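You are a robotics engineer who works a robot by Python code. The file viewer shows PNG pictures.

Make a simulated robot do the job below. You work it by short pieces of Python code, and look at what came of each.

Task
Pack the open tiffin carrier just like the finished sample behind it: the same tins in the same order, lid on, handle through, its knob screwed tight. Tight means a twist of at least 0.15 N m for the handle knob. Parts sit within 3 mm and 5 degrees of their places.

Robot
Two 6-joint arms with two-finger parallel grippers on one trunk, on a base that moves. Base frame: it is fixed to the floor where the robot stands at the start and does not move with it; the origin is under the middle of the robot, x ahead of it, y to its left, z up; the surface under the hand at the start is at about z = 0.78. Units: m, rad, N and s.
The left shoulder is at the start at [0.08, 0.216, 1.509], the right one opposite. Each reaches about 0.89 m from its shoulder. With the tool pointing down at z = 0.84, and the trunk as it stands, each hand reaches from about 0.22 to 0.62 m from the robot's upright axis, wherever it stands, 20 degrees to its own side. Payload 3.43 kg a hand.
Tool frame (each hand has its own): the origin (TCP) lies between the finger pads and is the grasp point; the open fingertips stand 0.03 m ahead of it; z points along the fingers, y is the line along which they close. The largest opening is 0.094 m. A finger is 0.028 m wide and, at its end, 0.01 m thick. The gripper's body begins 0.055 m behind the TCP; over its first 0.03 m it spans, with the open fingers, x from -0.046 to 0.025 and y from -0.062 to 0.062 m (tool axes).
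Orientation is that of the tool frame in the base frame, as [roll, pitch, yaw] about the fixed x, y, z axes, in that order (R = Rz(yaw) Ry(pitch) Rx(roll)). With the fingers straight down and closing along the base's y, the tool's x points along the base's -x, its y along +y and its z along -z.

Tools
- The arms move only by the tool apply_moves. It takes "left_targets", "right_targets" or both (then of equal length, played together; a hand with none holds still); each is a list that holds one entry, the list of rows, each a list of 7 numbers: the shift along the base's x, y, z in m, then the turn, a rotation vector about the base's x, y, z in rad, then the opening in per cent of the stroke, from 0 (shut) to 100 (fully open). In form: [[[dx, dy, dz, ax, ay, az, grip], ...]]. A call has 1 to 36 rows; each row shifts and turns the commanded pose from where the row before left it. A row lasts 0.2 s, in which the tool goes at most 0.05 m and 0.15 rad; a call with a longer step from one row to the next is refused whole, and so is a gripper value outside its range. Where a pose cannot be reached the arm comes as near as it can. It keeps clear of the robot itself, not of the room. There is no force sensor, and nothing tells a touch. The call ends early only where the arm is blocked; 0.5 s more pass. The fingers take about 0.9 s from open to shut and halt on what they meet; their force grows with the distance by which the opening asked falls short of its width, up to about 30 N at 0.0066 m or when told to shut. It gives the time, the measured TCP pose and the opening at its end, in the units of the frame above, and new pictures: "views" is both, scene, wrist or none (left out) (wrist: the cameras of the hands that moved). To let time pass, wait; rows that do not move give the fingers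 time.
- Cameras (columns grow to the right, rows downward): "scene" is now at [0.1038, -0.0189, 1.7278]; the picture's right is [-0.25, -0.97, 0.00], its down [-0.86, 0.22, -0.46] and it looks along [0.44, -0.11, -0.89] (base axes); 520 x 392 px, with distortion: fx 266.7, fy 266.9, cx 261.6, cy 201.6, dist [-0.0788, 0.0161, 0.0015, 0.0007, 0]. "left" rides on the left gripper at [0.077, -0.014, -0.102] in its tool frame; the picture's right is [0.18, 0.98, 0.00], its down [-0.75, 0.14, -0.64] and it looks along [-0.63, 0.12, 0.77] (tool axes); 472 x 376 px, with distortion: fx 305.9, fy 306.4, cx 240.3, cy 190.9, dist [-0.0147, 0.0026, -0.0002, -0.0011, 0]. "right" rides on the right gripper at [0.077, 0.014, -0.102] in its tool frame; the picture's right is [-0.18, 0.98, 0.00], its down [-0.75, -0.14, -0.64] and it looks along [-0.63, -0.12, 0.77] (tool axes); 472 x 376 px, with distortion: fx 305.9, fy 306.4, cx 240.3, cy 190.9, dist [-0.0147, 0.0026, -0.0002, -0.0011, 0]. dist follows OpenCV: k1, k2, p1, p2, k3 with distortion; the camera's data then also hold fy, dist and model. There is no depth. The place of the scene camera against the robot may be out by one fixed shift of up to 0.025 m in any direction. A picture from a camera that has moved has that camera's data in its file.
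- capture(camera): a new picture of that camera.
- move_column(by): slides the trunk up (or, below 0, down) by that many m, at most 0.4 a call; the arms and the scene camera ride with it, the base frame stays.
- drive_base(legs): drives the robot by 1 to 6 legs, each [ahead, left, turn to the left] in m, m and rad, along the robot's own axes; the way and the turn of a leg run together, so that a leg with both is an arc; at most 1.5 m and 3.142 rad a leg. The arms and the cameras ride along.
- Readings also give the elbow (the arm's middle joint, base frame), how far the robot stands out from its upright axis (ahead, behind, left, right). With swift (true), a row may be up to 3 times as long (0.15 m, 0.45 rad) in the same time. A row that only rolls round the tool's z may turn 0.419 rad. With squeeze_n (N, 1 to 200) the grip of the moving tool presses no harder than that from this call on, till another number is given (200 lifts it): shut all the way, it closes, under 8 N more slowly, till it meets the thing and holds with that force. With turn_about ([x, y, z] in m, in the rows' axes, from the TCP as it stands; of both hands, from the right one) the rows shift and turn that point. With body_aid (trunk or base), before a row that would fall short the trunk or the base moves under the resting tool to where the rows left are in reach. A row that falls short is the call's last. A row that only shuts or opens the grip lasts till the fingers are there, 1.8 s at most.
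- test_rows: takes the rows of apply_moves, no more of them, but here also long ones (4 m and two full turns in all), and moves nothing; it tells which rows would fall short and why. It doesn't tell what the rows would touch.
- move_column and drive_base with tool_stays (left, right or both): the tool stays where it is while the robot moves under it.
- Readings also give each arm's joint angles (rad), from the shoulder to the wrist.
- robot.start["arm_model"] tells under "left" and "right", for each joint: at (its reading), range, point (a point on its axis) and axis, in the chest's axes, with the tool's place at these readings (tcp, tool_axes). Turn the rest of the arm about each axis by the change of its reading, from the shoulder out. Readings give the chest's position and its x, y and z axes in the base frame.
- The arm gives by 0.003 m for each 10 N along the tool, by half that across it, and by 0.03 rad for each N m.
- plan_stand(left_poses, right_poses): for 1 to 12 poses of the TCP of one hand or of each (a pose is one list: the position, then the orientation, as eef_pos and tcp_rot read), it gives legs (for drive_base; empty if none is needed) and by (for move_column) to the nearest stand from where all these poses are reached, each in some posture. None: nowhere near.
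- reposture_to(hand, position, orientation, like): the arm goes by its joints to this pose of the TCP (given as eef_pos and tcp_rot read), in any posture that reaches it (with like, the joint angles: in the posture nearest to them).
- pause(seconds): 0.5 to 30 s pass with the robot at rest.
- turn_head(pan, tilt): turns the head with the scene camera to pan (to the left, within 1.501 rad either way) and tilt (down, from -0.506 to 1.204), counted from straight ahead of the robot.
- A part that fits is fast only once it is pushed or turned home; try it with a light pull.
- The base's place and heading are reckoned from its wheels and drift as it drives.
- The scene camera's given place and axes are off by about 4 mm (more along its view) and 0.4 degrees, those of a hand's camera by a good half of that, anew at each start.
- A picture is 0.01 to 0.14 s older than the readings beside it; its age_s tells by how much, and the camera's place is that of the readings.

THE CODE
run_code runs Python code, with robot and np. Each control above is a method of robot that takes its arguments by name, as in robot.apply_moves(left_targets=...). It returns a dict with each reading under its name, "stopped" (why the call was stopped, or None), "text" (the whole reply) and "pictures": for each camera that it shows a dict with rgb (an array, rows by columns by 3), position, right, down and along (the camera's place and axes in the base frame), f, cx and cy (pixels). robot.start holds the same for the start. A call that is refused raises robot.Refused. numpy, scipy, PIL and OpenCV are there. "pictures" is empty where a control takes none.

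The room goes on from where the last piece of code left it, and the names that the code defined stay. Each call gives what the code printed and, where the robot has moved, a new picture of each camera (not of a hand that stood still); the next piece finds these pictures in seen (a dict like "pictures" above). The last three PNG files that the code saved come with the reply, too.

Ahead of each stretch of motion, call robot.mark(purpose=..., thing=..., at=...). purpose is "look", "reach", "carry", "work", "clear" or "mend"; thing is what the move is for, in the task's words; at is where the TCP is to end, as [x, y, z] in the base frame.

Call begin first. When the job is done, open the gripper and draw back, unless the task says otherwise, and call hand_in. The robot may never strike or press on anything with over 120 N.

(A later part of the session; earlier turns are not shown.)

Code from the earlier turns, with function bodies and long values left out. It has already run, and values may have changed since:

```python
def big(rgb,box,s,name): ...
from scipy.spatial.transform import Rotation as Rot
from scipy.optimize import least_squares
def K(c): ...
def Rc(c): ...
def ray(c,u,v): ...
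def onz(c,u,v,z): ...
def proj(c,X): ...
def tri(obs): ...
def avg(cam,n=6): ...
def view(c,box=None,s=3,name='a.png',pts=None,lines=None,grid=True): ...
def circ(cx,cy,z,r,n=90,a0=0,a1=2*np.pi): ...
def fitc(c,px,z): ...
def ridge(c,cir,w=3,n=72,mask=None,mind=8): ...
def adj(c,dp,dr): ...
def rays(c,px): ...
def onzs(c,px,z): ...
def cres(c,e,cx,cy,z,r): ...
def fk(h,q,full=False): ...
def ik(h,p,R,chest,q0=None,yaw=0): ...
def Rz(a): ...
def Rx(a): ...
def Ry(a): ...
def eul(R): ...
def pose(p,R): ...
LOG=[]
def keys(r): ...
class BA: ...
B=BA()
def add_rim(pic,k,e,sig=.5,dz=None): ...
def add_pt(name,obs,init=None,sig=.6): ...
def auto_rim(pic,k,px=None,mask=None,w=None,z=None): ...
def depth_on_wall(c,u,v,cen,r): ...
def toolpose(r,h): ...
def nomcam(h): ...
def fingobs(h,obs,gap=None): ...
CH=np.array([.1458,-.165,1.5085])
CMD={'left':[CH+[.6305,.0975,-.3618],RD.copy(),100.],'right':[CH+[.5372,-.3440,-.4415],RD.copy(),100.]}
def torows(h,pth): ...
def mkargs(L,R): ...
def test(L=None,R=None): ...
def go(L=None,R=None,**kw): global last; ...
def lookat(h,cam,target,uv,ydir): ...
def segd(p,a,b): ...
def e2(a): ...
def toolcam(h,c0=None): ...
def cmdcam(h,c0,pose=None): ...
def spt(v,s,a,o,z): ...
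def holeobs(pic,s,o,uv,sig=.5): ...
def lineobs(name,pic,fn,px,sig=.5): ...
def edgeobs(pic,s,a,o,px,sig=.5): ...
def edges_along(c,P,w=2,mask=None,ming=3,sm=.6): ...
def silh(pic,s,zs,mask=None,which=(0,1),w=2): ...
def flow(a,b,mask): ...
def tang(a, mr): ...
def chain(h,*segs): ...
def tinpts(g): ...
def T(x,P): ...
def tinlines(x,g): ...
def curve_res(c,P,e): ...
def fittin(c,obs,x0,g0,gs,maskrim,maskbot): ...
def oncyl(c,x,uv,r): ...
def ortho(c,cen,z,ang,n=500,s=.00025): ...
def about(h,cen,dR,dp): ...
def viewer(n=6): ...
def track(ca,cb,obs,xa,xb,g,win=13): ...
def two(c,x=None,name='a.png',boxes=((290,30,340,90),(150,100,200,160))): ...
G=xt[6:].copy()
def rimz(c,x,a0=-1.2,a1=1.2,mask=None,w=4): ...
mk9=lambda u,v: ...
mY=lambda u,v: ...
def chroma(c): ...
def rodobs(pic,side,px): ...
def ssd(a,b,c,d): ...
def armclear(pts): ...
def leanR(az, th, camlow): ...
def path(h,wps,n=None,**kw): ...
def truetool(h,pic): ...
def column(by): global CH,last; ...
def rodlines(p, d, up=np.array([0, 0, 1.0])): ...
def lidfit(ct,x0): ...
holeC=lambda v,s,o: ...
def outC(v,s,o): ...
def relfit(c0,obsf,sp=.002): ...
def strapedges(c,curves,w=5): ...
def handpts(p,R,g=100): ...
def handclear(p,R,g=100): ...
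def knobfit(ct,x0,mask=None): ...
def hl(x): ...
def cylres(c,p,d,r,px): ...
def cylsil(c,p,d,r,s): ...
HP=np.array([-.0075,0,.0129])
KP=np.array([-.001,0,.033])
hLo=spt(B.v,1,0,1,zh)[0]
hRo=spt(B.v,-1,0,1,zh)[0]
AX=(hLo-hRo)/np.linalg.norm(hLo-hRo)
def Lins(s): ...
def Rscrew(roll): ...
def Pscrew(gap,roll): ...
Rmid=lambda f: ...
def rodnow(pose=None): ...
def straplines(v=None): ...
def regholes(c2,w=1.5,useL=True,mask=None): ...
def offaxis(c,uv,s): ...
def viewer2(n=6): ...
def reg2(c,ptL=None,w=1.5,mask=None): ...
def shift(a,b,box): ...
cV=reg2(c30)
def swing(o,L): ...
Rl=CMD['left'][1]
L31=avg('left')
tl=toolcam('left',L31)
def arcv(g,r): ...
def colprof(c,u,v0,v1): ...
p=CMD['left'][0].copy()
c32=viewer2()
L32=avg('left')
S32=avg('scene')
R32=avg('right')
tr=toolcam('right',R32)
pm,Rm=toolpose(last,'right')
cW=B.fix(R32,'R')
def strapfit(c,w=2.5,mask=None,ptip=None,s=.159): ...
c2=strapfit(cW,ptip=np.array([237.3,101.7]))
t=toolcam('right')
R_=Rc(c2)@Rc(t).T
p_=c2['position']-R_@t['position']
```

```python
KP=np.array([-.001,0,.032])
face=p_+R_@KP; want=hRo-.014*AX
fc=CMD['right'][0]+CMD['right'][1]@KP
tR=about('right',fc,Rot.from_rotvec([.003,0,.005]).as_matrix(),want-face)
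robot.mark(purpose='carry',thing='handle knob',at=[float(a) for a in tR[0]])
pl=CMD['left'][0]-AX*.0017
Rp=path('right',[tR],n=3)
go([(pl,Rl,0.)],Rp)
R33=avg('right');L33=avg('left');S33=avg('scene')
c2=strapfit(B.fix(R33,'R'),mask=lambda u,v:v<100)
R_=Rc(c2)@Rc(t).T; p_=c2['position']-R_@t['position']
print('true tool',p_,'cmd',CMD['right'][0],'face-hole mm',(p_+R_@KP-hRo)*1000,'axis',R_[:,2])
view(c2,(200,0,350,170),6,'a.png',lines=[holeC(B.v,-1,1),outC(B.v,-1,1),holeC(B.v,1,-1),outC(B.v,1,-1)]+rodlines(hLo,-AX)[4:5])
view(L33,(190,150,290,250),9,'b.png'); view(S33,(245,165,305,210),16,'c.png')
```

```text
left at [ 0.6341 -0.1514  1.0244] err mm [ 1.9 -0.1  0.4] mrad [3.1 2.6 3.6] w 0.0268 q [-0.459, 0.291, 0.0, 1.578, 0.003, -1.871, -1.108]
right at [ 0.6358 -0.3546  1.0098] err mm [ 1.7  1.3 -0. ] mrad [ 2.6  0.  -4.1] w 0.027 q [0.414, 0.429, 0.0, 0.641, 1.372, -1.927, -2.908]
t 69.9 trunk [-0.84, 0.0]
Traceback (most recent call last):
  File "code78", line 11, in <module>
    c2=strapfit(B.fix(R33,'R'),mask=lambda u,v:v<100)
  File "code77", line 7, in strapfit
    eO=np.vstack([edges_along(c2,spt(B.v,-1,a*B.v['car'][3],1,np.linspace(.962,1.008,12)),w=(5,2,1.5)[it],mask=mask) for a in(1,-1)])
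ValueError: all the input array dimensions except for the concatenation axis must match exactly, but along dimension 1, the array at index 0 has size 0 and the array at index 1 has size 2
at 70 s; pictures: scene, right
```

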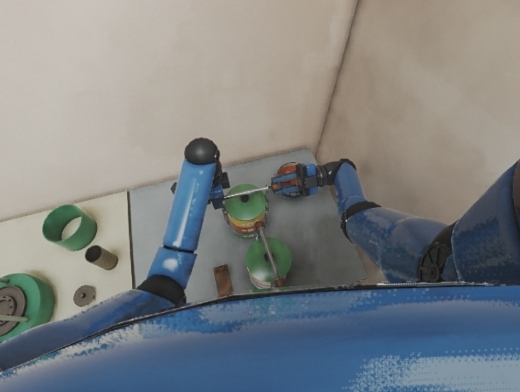

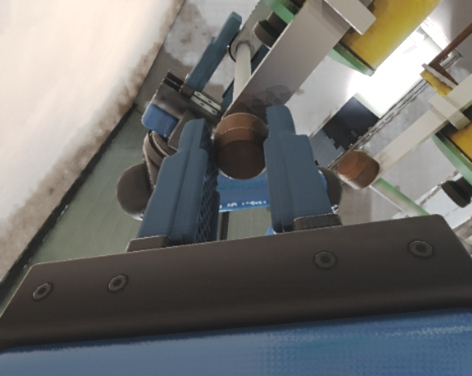

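```python
c=B.fix(R33,'R')
view(c,(200,0,380,170),6,'a.png',lines=[holeC(B.v,-1,1),outC(B.v,-1,1),holeC(B.v,1,-1),outC(B.v,1,-1)]+rodlines(hLo,-AX)[4:5])
view(L33,(190,150,290,250),9,'b.png'); view(S33,(245,165,305,210),16,'c.png')
```

```text
at 70 s; pictures: a.png, b.png, c.png
```

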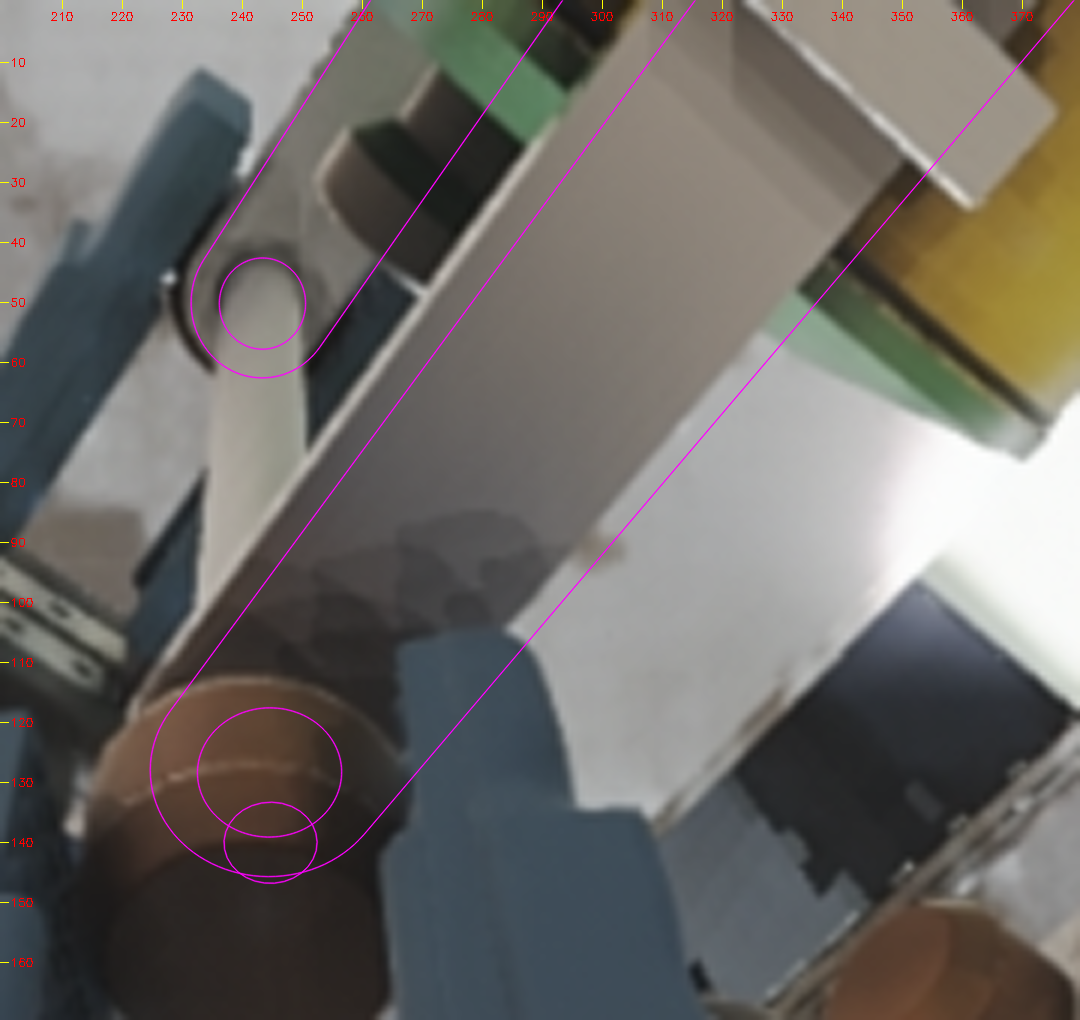

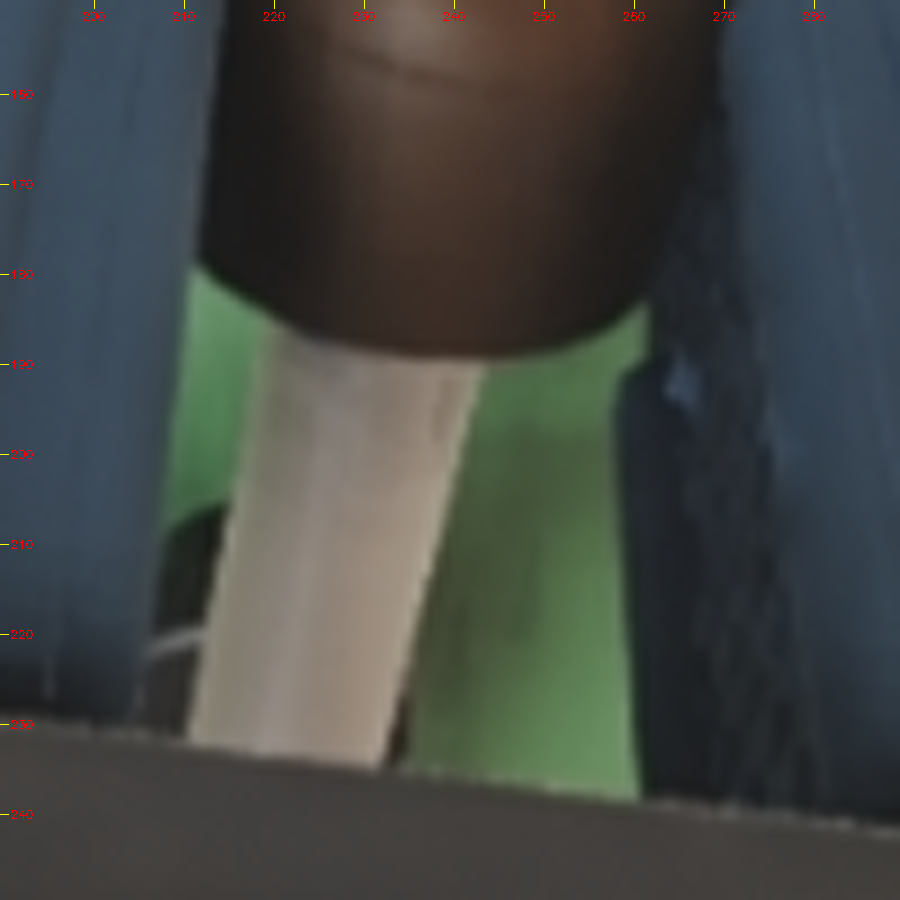

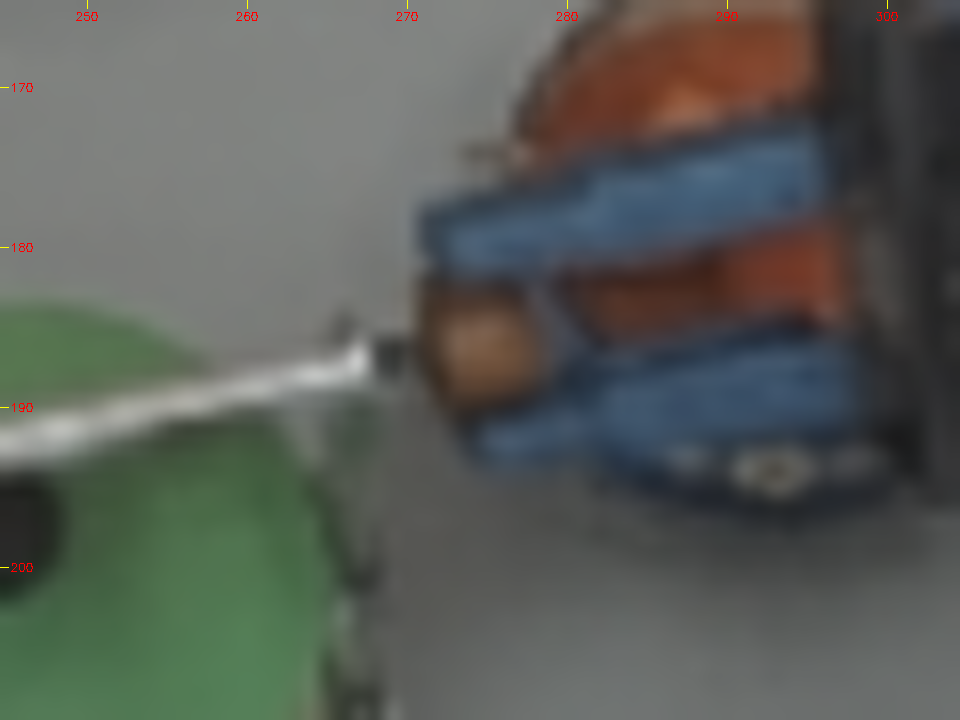

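```python
def fitview(R,init):
    c=B.fix(R,'R'); c2=relfit(c,init)
    w_=B.v['car'][3]
    for w in(2,1.5):
        e1=edges_along(c2,spt(B.v,-1,w_,1,np.linspace(.955,.995,12)),w=w); e2=edges_along(c2,spt(B.v,-1,-w_,1,np.linspace(.955,.995,12)),w=w,mask=lambda u,v:v<102)
        er=np.vstack([edges_along(c2,P,w=w,mask=m_).reshape(-1,2) for P,m_ in zip(cylsil(c2,hLo,-AX,.006,np.linspace(.03,.125,20)),[lambda u,v:v<(72 if u>243 else 98)]*2)])
        c2=relfit(c,lambda c:np.r_[curve_res(c,outC(B.v,-1,1),np.r_[e1,e2])/.8,cylres(c,hLo,-AX,.006,er)/.0005])
    return c2
c2=fitview(R33,lambda c:np.r_[curve_res(c,outC(B.v,-1,1),np.array([(262,62.5),(290,23.5),(240,94),(325,57),(285,104),(345,33)])),cylres(c,hLo,-AX,.006,[(235.7,62),(232.3,99),(250.3,60),(251,73)])/.0005])
R_=Rc(c2)@Rc(t).T; p_=c2['position']-R_@t['position']
print('true tool',p_,'cmd',CMD['right'][0],'face-hole mm',(p_+R_@KP-hRo)*1000,'axis',R_[:,2])
view(c2,(200,0,380,170),6,'a.png',lines=[holeC(B.v,-1,1),outC(B.v,-1,1),holeC(B.v,1,-1),outC(B.v,1,-1)]+rodlines(hLo,-AX)[4:5]+tinlines(np.r_[B.v['cg'],.9526,0,0,B.v['car'][0]],G)[5:7])
cs=B.fix(S33,'S'); print(proj(cs,[hRo,hRo-.012*AX,p_+R_@KP,p_+R_@(KP-[0,0,.01])]))
```

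```text
relfit [-0.0025  0.0009  0.0021  0.0004  0.     -0.0003] 3.9
relfit [-0.003   0.0016  0.0024  0.0008  0.0001 -0.0009] 6.8
relfit [-0.003   0.0016  0.0024  0.0008  0.0001 -0.0009] 6.9
true tool [ 0.6339 -0.3537  1.012 ] cmd [ 0.6341 -0.3559  1.0098] face-hole mm [  0.4445 -14.7409   0.8878] axis [0.0087 1.     0.005 ]
[[266.8937 187.8051]
 [270.706  186.9904]
 [271.5319 186.4942]
 [274.6972 185.8223]]
at 70 s; pictures: a.png
```

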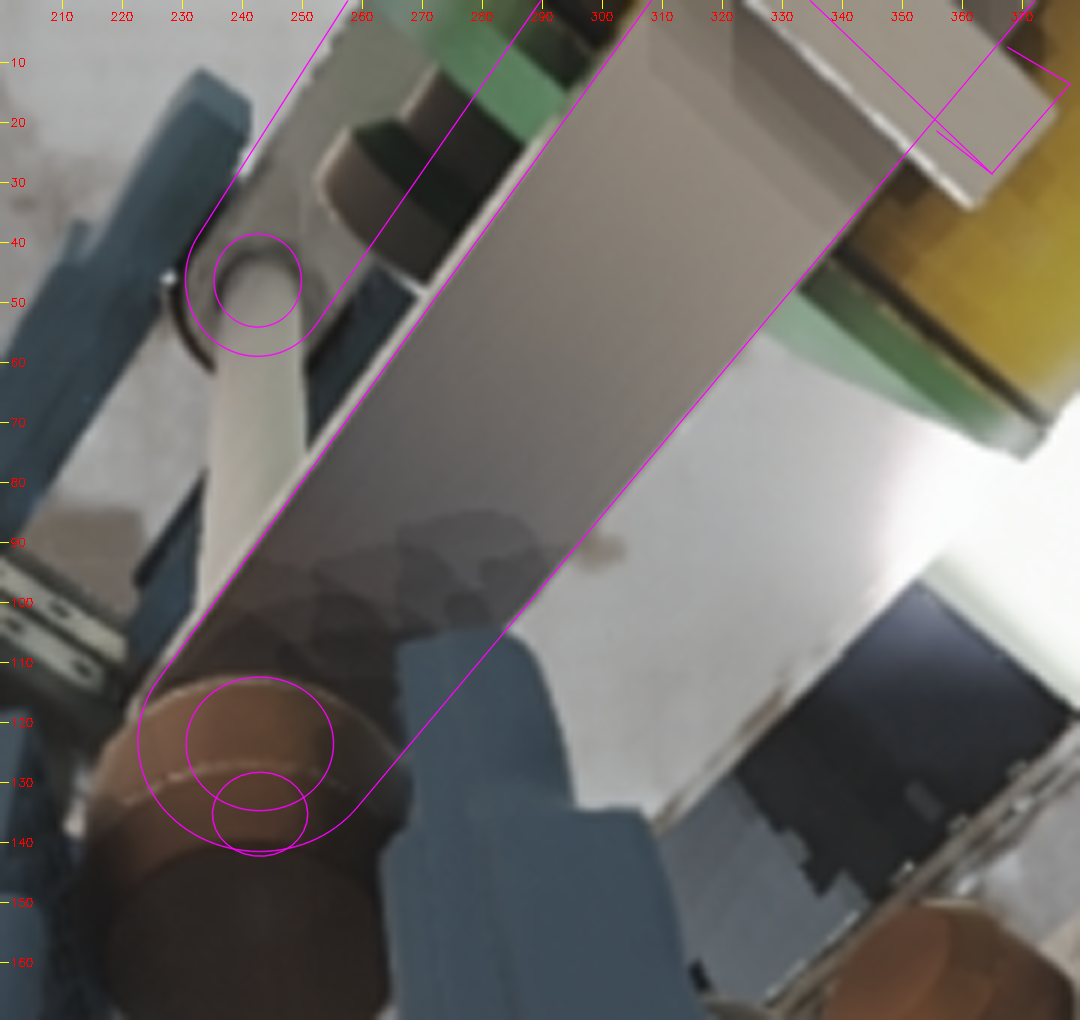

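```python
view(R33,(222,30,266,72),22,'a.png'); view(R33,(300,0,472,200),5,'b.png'); view(L33,(0,30,300,240),4,'c.png')
```

```text
at 70 s; pictures: a.png, b.png, c.png
```

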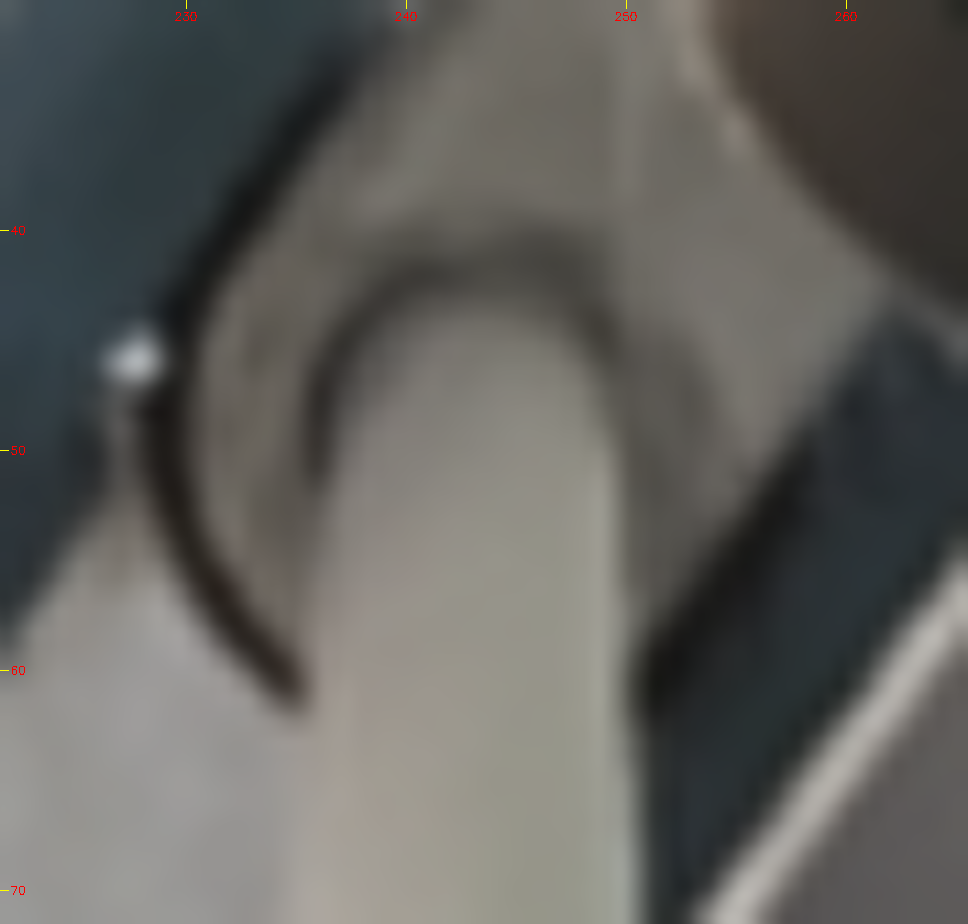

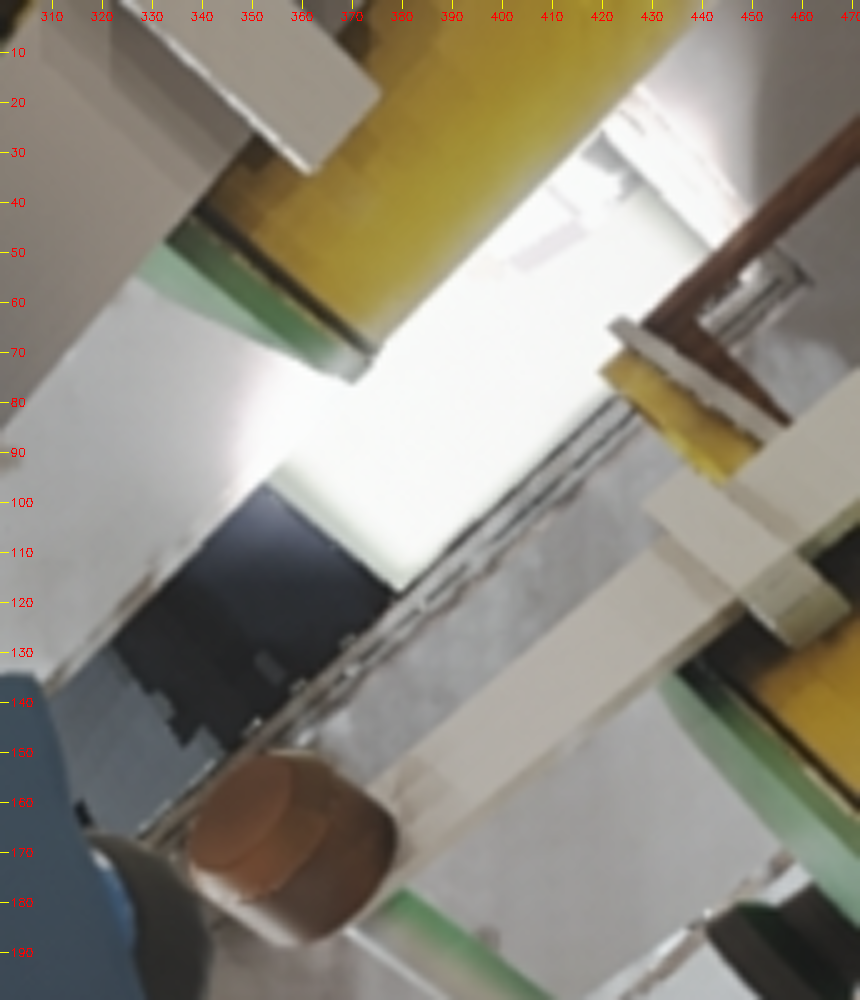

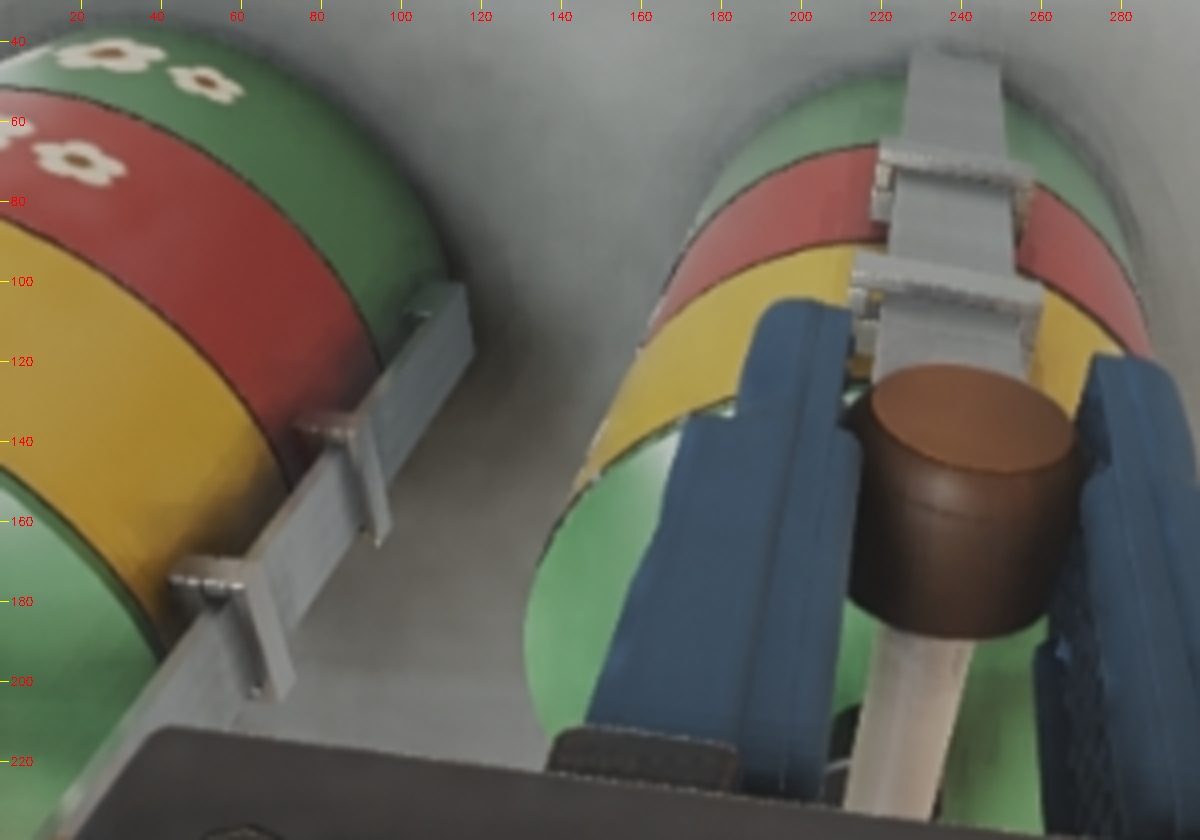

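```python
c=B.fix(R33,'R'); w_=B.v['car'][3]
e1=edges_along(c2,spt(B.v,-1,w_,1,np.linspace(.955,.995,12)),w=1.5); e2_=edges_along(c2,spt(B.v,-1,-w_,1,np.linspace(.955,.995,12)),w=1.5,mask=lambda u,v:v<102)
er=np.array([(236,57),(235.3,65),(233.9,80),(232.3,99),(249.8,52),(250.4,62),(251,73)])
eL=np.array([(230.2,49),(231.5,55),(235.3,60.5),(252.5,57),(257.5,49.5),(236.8,33.5),(232,41.5)])
def cc_(x):
    Y=Rot.from_rotvec(x[3:6]).as_matrix(); c3=adj(c,np.zeros(3),x[3:6]); c3['position']=hRo+Y@(c['position']-hRo)+x[:3]; return c3
def f(x):
    c3=cc_(x); return np.r_[curve_res(c3,outC(B.v,-1,1),np.r_[e1,e2_])/.8,cylres(c3,hLo,-AX,.006,er)/.0005,curve_res(c3,outC(B.v,1,-1),eL)/.6,x[:3]/[.003,.0012,.002],x[3:6]/[.003,.003,.015]]
s=least_squares(f,np.zeros(6),x_scale=1e-3,loss='soft_l1'); print(s.x,s.cost,np.sqrt(np.diag(np.linalg.inv(s.jac.T@s.jac))))
c3=cc_(s.x); R_=Rc(c3)@Rc(t).T; p_=c3['position']-R_@t['position']; print('face-hole mm',(p_+R_@KP-hRo)*1000,'axis',R_[:,2])
view(c3,(200,0,380,170),6,'a.png',lines=[holeC(B.v,-1,1),outC(B.v,-1,1),holeC(B.v,1,-1),outC(B.v,1,-1)]+rodlines(hLo,-AX)[4:5]+tinlines(np.r_[B.v['cg'],.9526,0,0,B.v['car'][0]],G)[5:7])
```

```text
[-0.0027  0.0014  0.0009 -0.0014  0.0008 -0.0118] 8.045883119433974 [0.0003 0.0011 0.0007 0.0032 0.0029 0.0027]
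face-hole mm [  0.4148 -15.0228  -0.7144] axis [0.0196 0.9999 0.0028]
at 70 s; pictures: a.png
```

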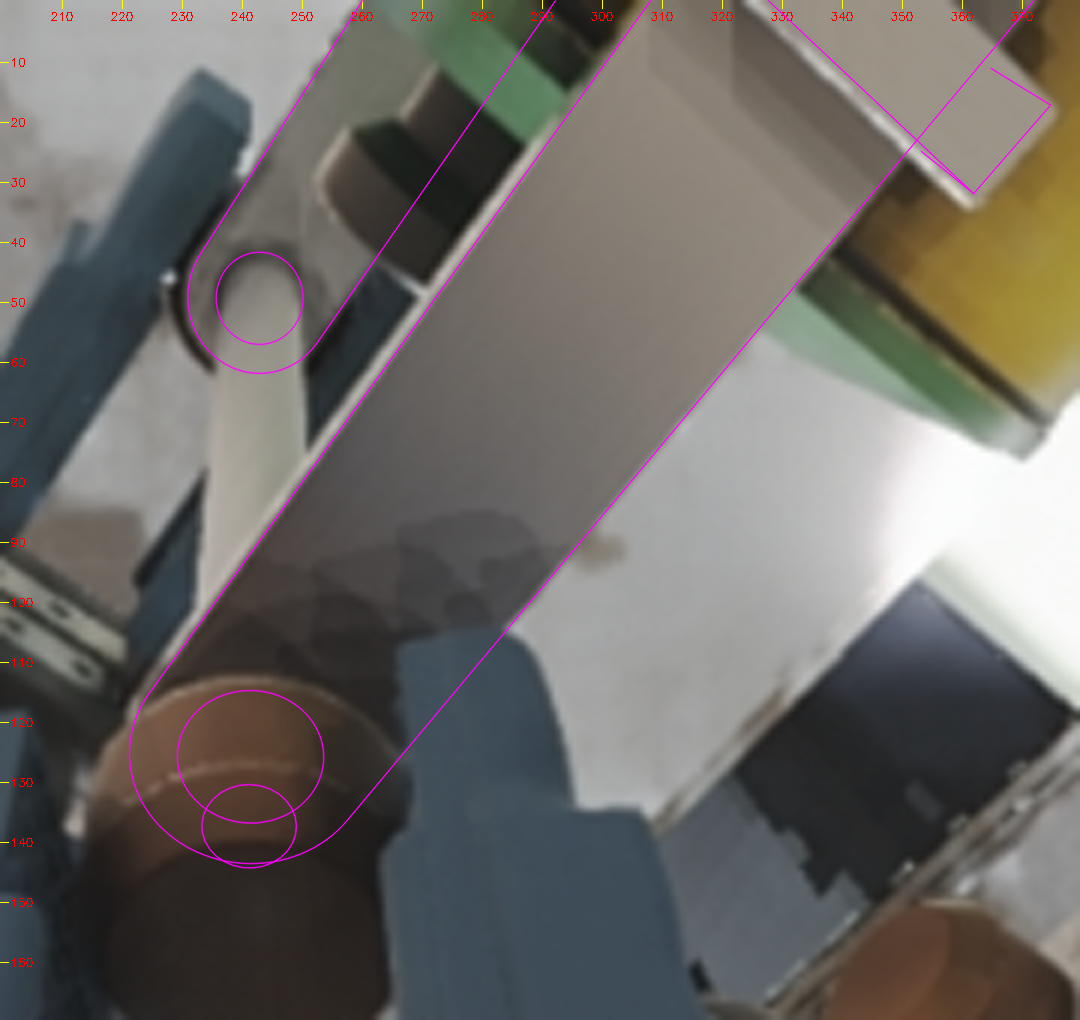

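```python
AXt=np.array([-.0015,1,0]); AXt/=np.linalg.norm(AXt)
fc=CMD['right'][0]+CMD['right'][1]@KP
t1=about('right',fc,Rot.from_rotvec([-.002,0,.008]).as_matrix(),np.array([-.0005,0,.001])+AXt*.001)
robot.mark(purpose='work',thing='handle knob',at=[float(a) for a in t1[0]+AXt*.014])
go(None,[t1]+[(t1[0]+AXt*d,t1[1],0.) for d in(.003,.006)])
R34=avg('right');L34=avg('left');S34=avg('scene')
def scr_view(Ra,La,Sa):
    view(Ra,(180,0,400,190),5,'a.png'); view(La,(190,150,290,250),7,'b.png'); view(Sa,(245,165,305,210),14,'c.png')
scr_view(R34,L34,S34)
print('ear',shift(R33,R34,(330,3,385,45)),'left hole',shift(R33,R34,(224,30,262,68)),'sample knob',shift(R33,R34,(332,145,385,192)),'left cam stack',shift(L33,L34,(205,40,270,100)))
print(toolpose(last,'left')[0])
```

```text
right at [ 0.6351 -0.3481  1.0096] err mm [ 1.2  0.8 -1.3] mrad [ 5.3  5.1 -0.8] w 0.027 q [0.398, 0.419, 0.0, 0.661, 1.381, -1.923, -2.894]
t 71.0 trunk [-0.84, 0.0]
ear [5.88 0.29] left hole [-1.01 -0.39] sample knob [2.49 2.82] left cam stack [ 0.01 -0.14]
[ 0.6342 -0.1514  1.0245]
at 71 s; pictures: scene, right, a.png, b.png, c.png
```

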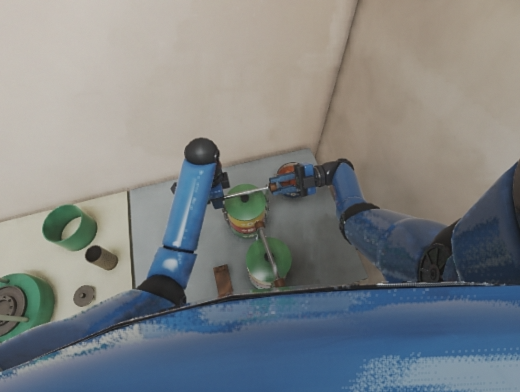

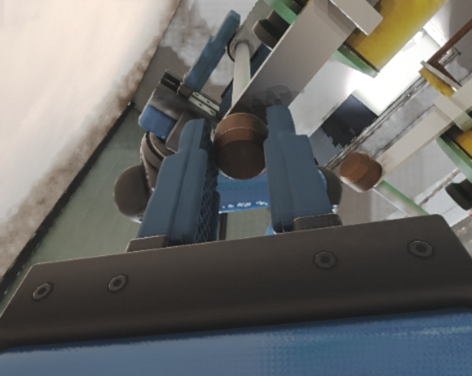

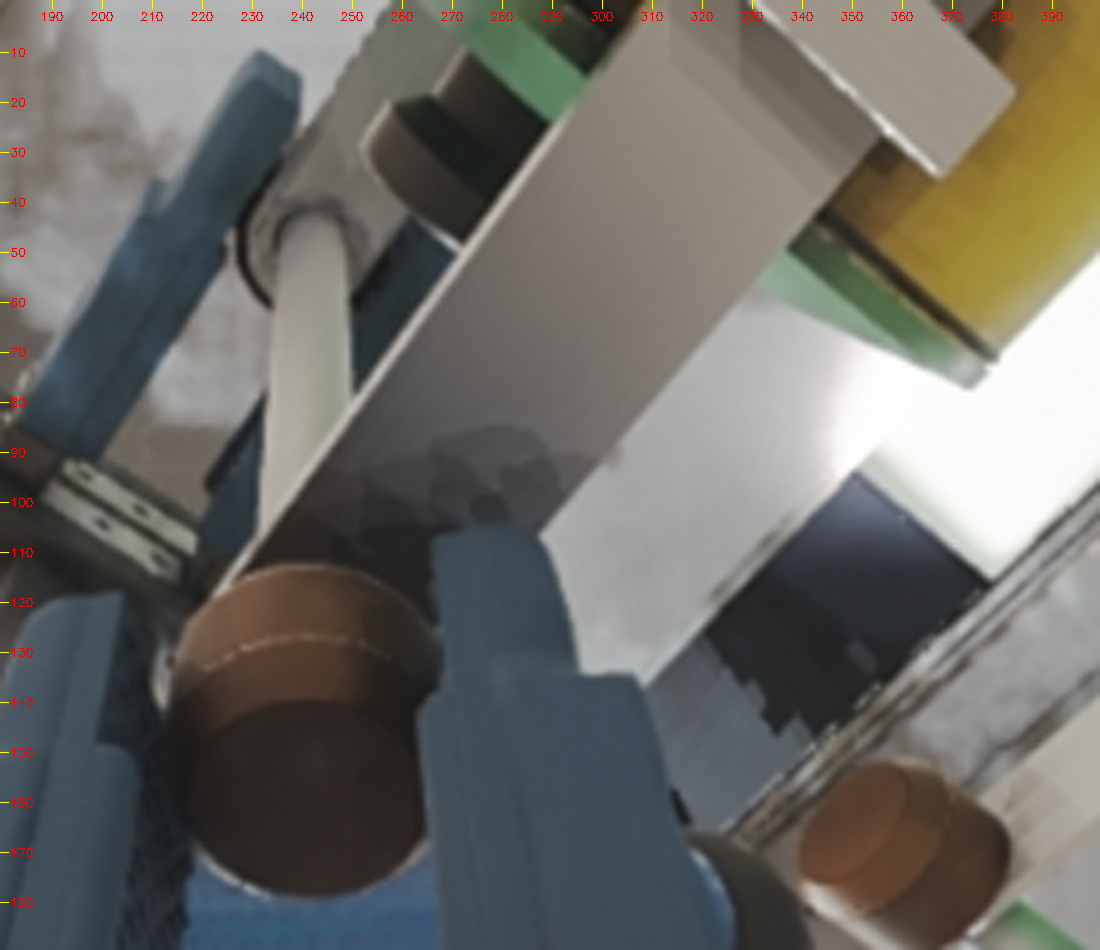

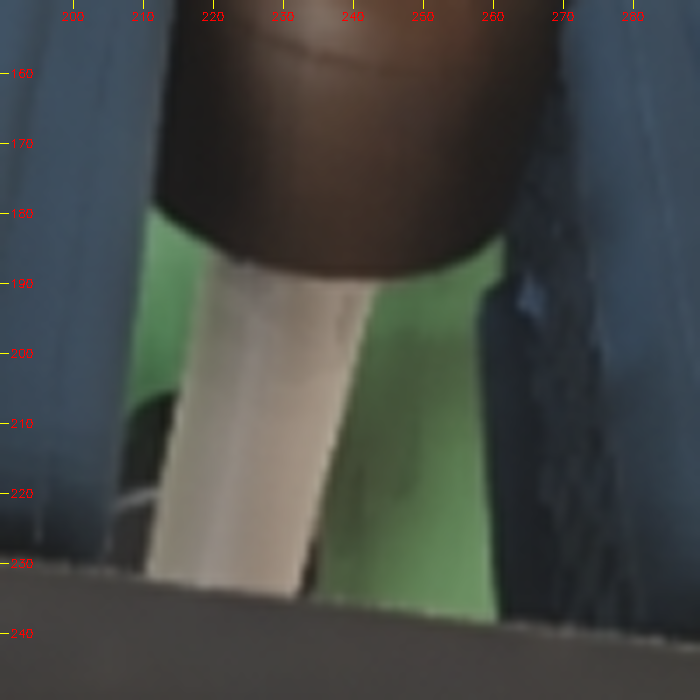

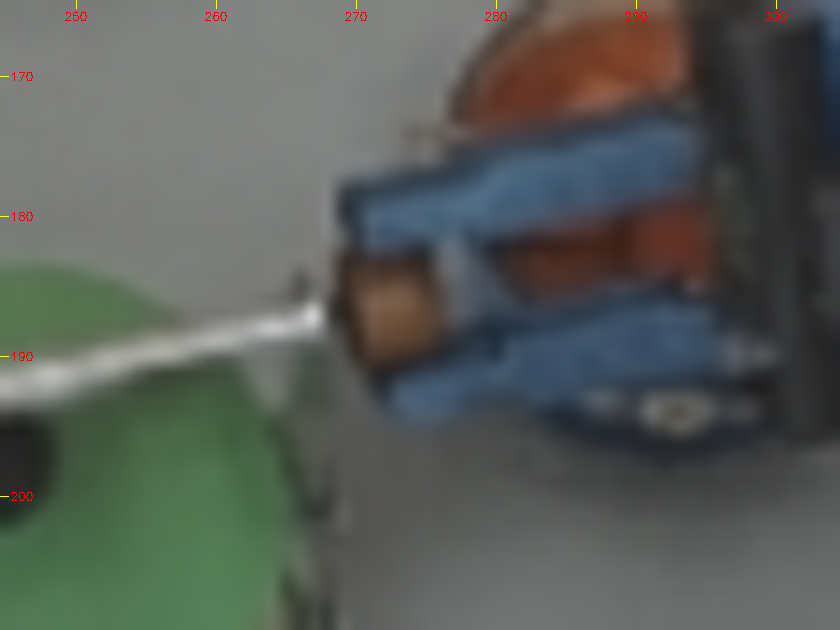

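```python
p=CMD['right'][0].copy(); Rr=CMD['right'][1]
go(None,[(p+AXt*d,Rr,0.) for d in(.002,.004)])
R35=avg('right');L35=avg('left');S35=avg('scene')
scr_view(R35,L35,S35)
print('ear',shift(R34,R35,(335,3,390,45)),'left hole',shift(R34,R35,(224,30,262,68)),'sample knob',shift(R34,R35,(334,147,387,194)),'left cam stack',shift(L33,L35,(205,40,270,100)))
print(toolpose(last,'left')[0],last['left_joint angles'])
for r in LOG[-3:]: print(fk('right',r['right_joint angles'])[0]+CH,fk('left',r['left_joint angles'])[0]+CH)
```

```text
right at [ 0.6348 -0.3459  1.0109] err mm [ 0.9 -1.  -0. ] mrad [ 0.3  1.  -2.9] w 0.027 q [0.393, 0.41, 0.0, 0.682, 1.382, -1.92, -2.883]
t 71.7 trunk [-0.84, 0.0]
ear [1.44 0.65] left hole [-0.11  1.01] sample knob [0.56 1.11] left cam stack [ 0.05 -0.1 ]
[ 0.6343 -0.1513  1.0245] [-0.456, 0.29, 0.0, 1.581, 0.005, -1.871, -1.11]
[ 0.6348 -0.3547  1.0106] [ 0.6318 -0.1507  1.0252]
[ 0.6347 -0.3477  1.0117] [ 0.6323 -0.1503  1.0258]
[ 0.6345 -0.3453  1.0121] [ 0.6322 -0.1498  1.0257]
at 72 s; pictures: scene, a.png, b.png, c.png
```

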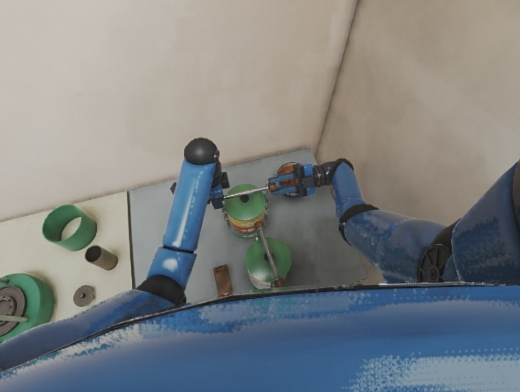

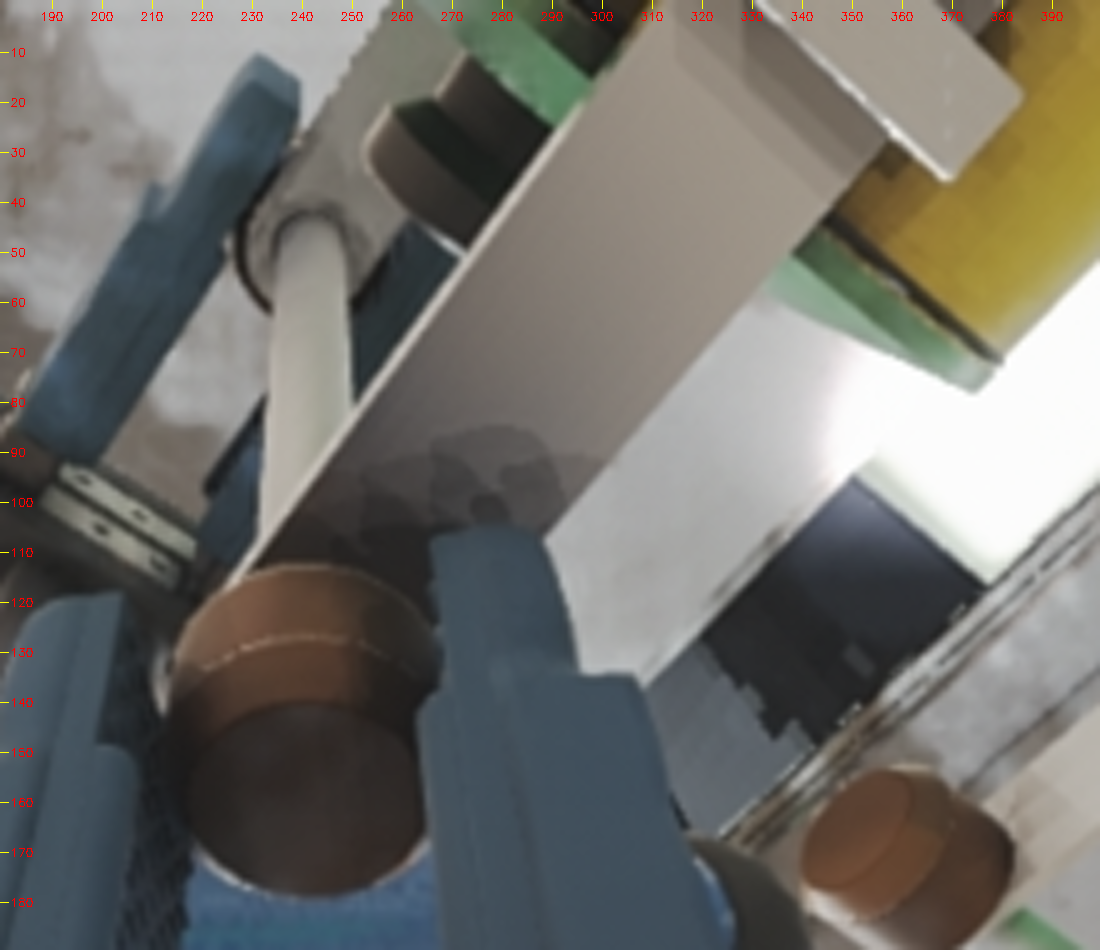

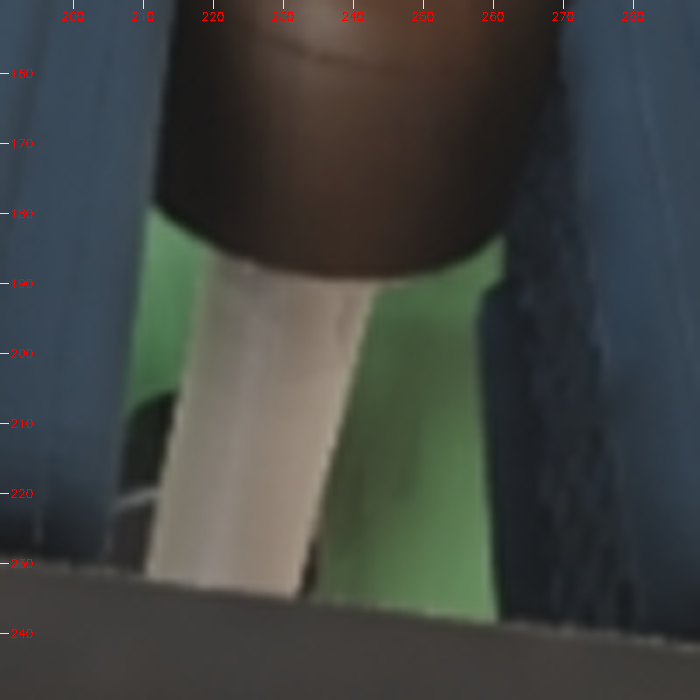

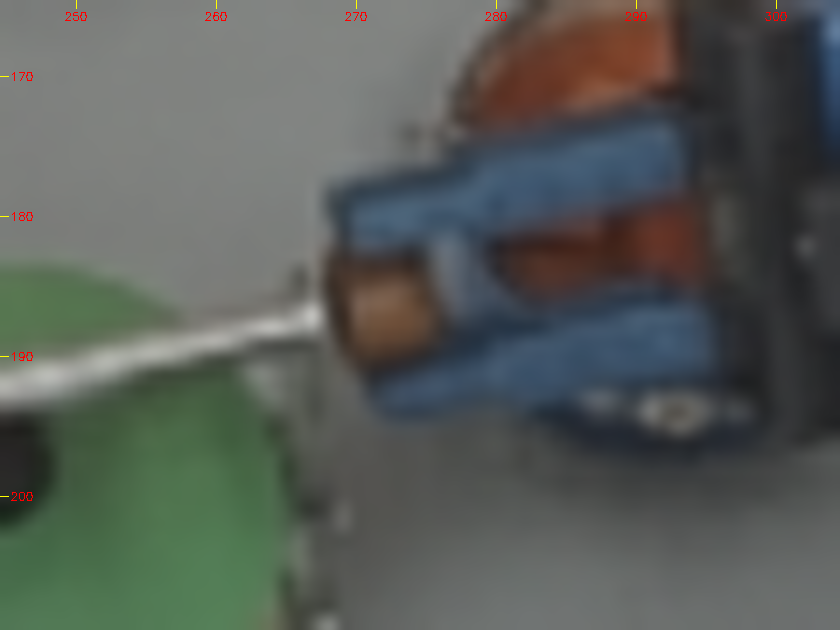

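```python
def roll(deg,adv,n,g=0.):
    p,R,_=CMD['right']; k=p+R@[KP[0],KP[1],0]; out=[]
    for i in range(1,n+1):
        Q=R@Rz(deg*i/n); out.append((k-Q@[KP[0],KP[1],0]+AXt*adv*i/n,Q,g))
    return out
test(None,roll(330,.003,18))
Rp=roll(165,.001,8)
try: go(None,Rp,squeeze_n=20)
except robot.Refused as e:
    print('refused',e); 
R36=avg('right');L36=avg('left');S36=avg('scene')
scr_view(R36,L36,S36); view(R36,None,2,'a.png')
print('left cam stack',shift(L33,L36,(205,40,270,100)),toolpose(last,'left')[0])
for r in LOG[-2:]: print(fk('right',r['right_joint angles'])[0]+CH,fk('left',r['left_joint angles'])[0]+CH)
```

```text
every row is in reach
right at [ 0.633  -0.3436  1.0127] err mm [0.7 0.3 0.6] mrad [-2.9 -3.2  5. ] w 0.0271 q [0.393, 0.398, 0.0, 0.71, 1.382, -1.927, 0.005]
t 73.7 trunk [-0.84, 0.0]
left cam stack [-0.13  1.54] [ 0.6333 -0.1495  1.0236]
[ 0.6345 -0.3453  1.0121] [ 0.6322 -0.1498  1.0257]
[ 0.6323 -0.345   1.0138] [ 0.6319 -0.1495  1.0252]
at 74 s; pictures: scene, right, b.png, c.png, a.png
```

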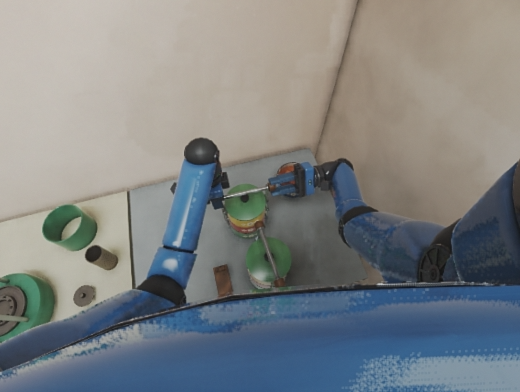

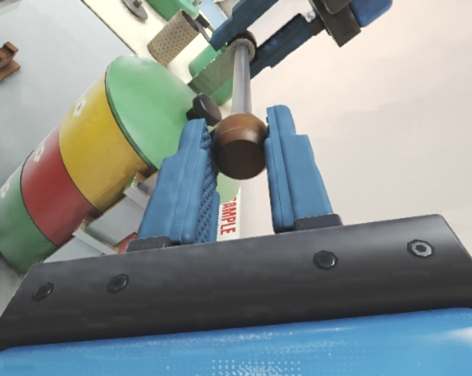

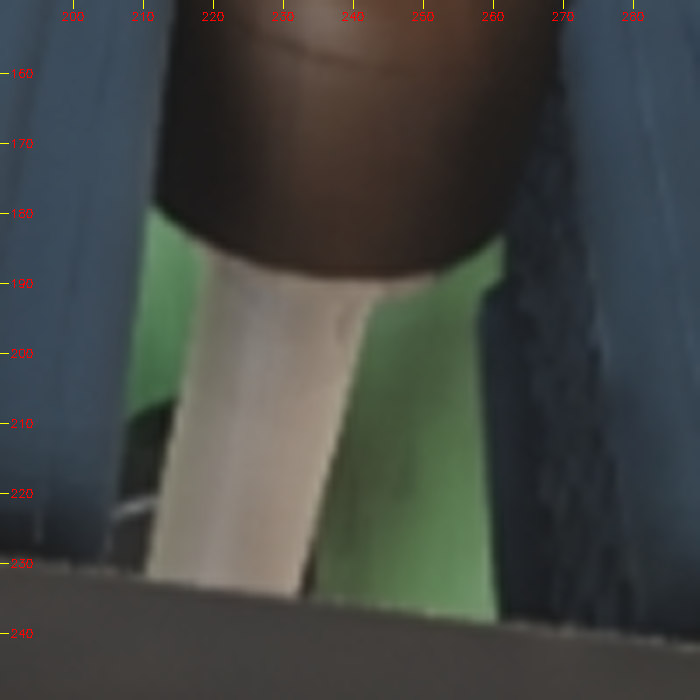

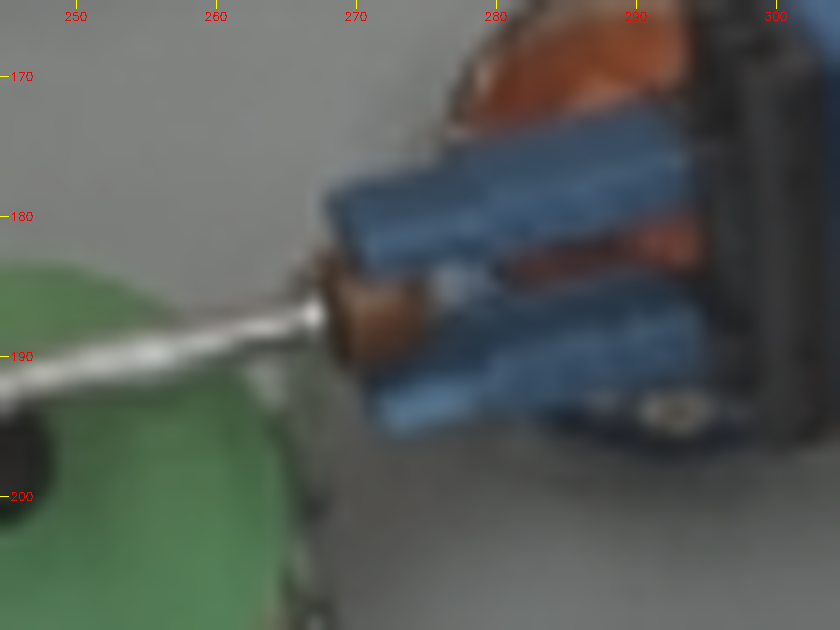

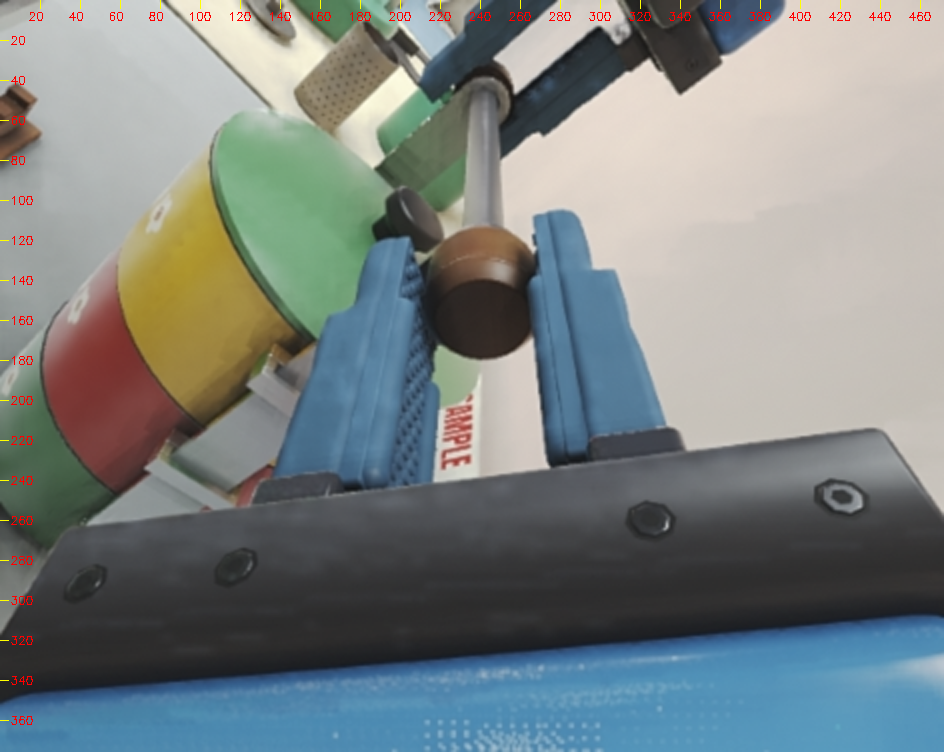

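```python
go(None,roll(165,.0007,8))
R37=avg('right');L37=avg('left');S37=avg('scene')
scr_view(R37,L37,S37)
print('left cam stack',shift(L33,L37,(205,40,270,100)),toolpose(last,'left')[0])
for r in LOG[-2:]: print(fk('right',r['right_joint angles'])[0]+CH,fk('left',r['left_joint angles'])[0]+CH)
```

```text
right at [ 0.636  -0.3451  1.0121] err mm [ 1.9 -1.9  0.7] mrad [-0.2 -4.4 -3.9] w 0.0271 q [0.391, 0.405, 0.0, 0.695, 1.386, -1.916, 2.876]
t 75.8 trunk [-0.84, 0.0]
left cam stack [0.03 0.28] [ 0.6335 -0.1498  1.024 ]
[ 0.6323 -0.345   1.0138] [ 0.6319 -0.1495  1.0252]
[ 0.6354 -0.3445  1.013 ] [ 0.6319 -0.1501  1.0258]
at 76 s; pictures: scene, right, a.png, b.png, c.png
```

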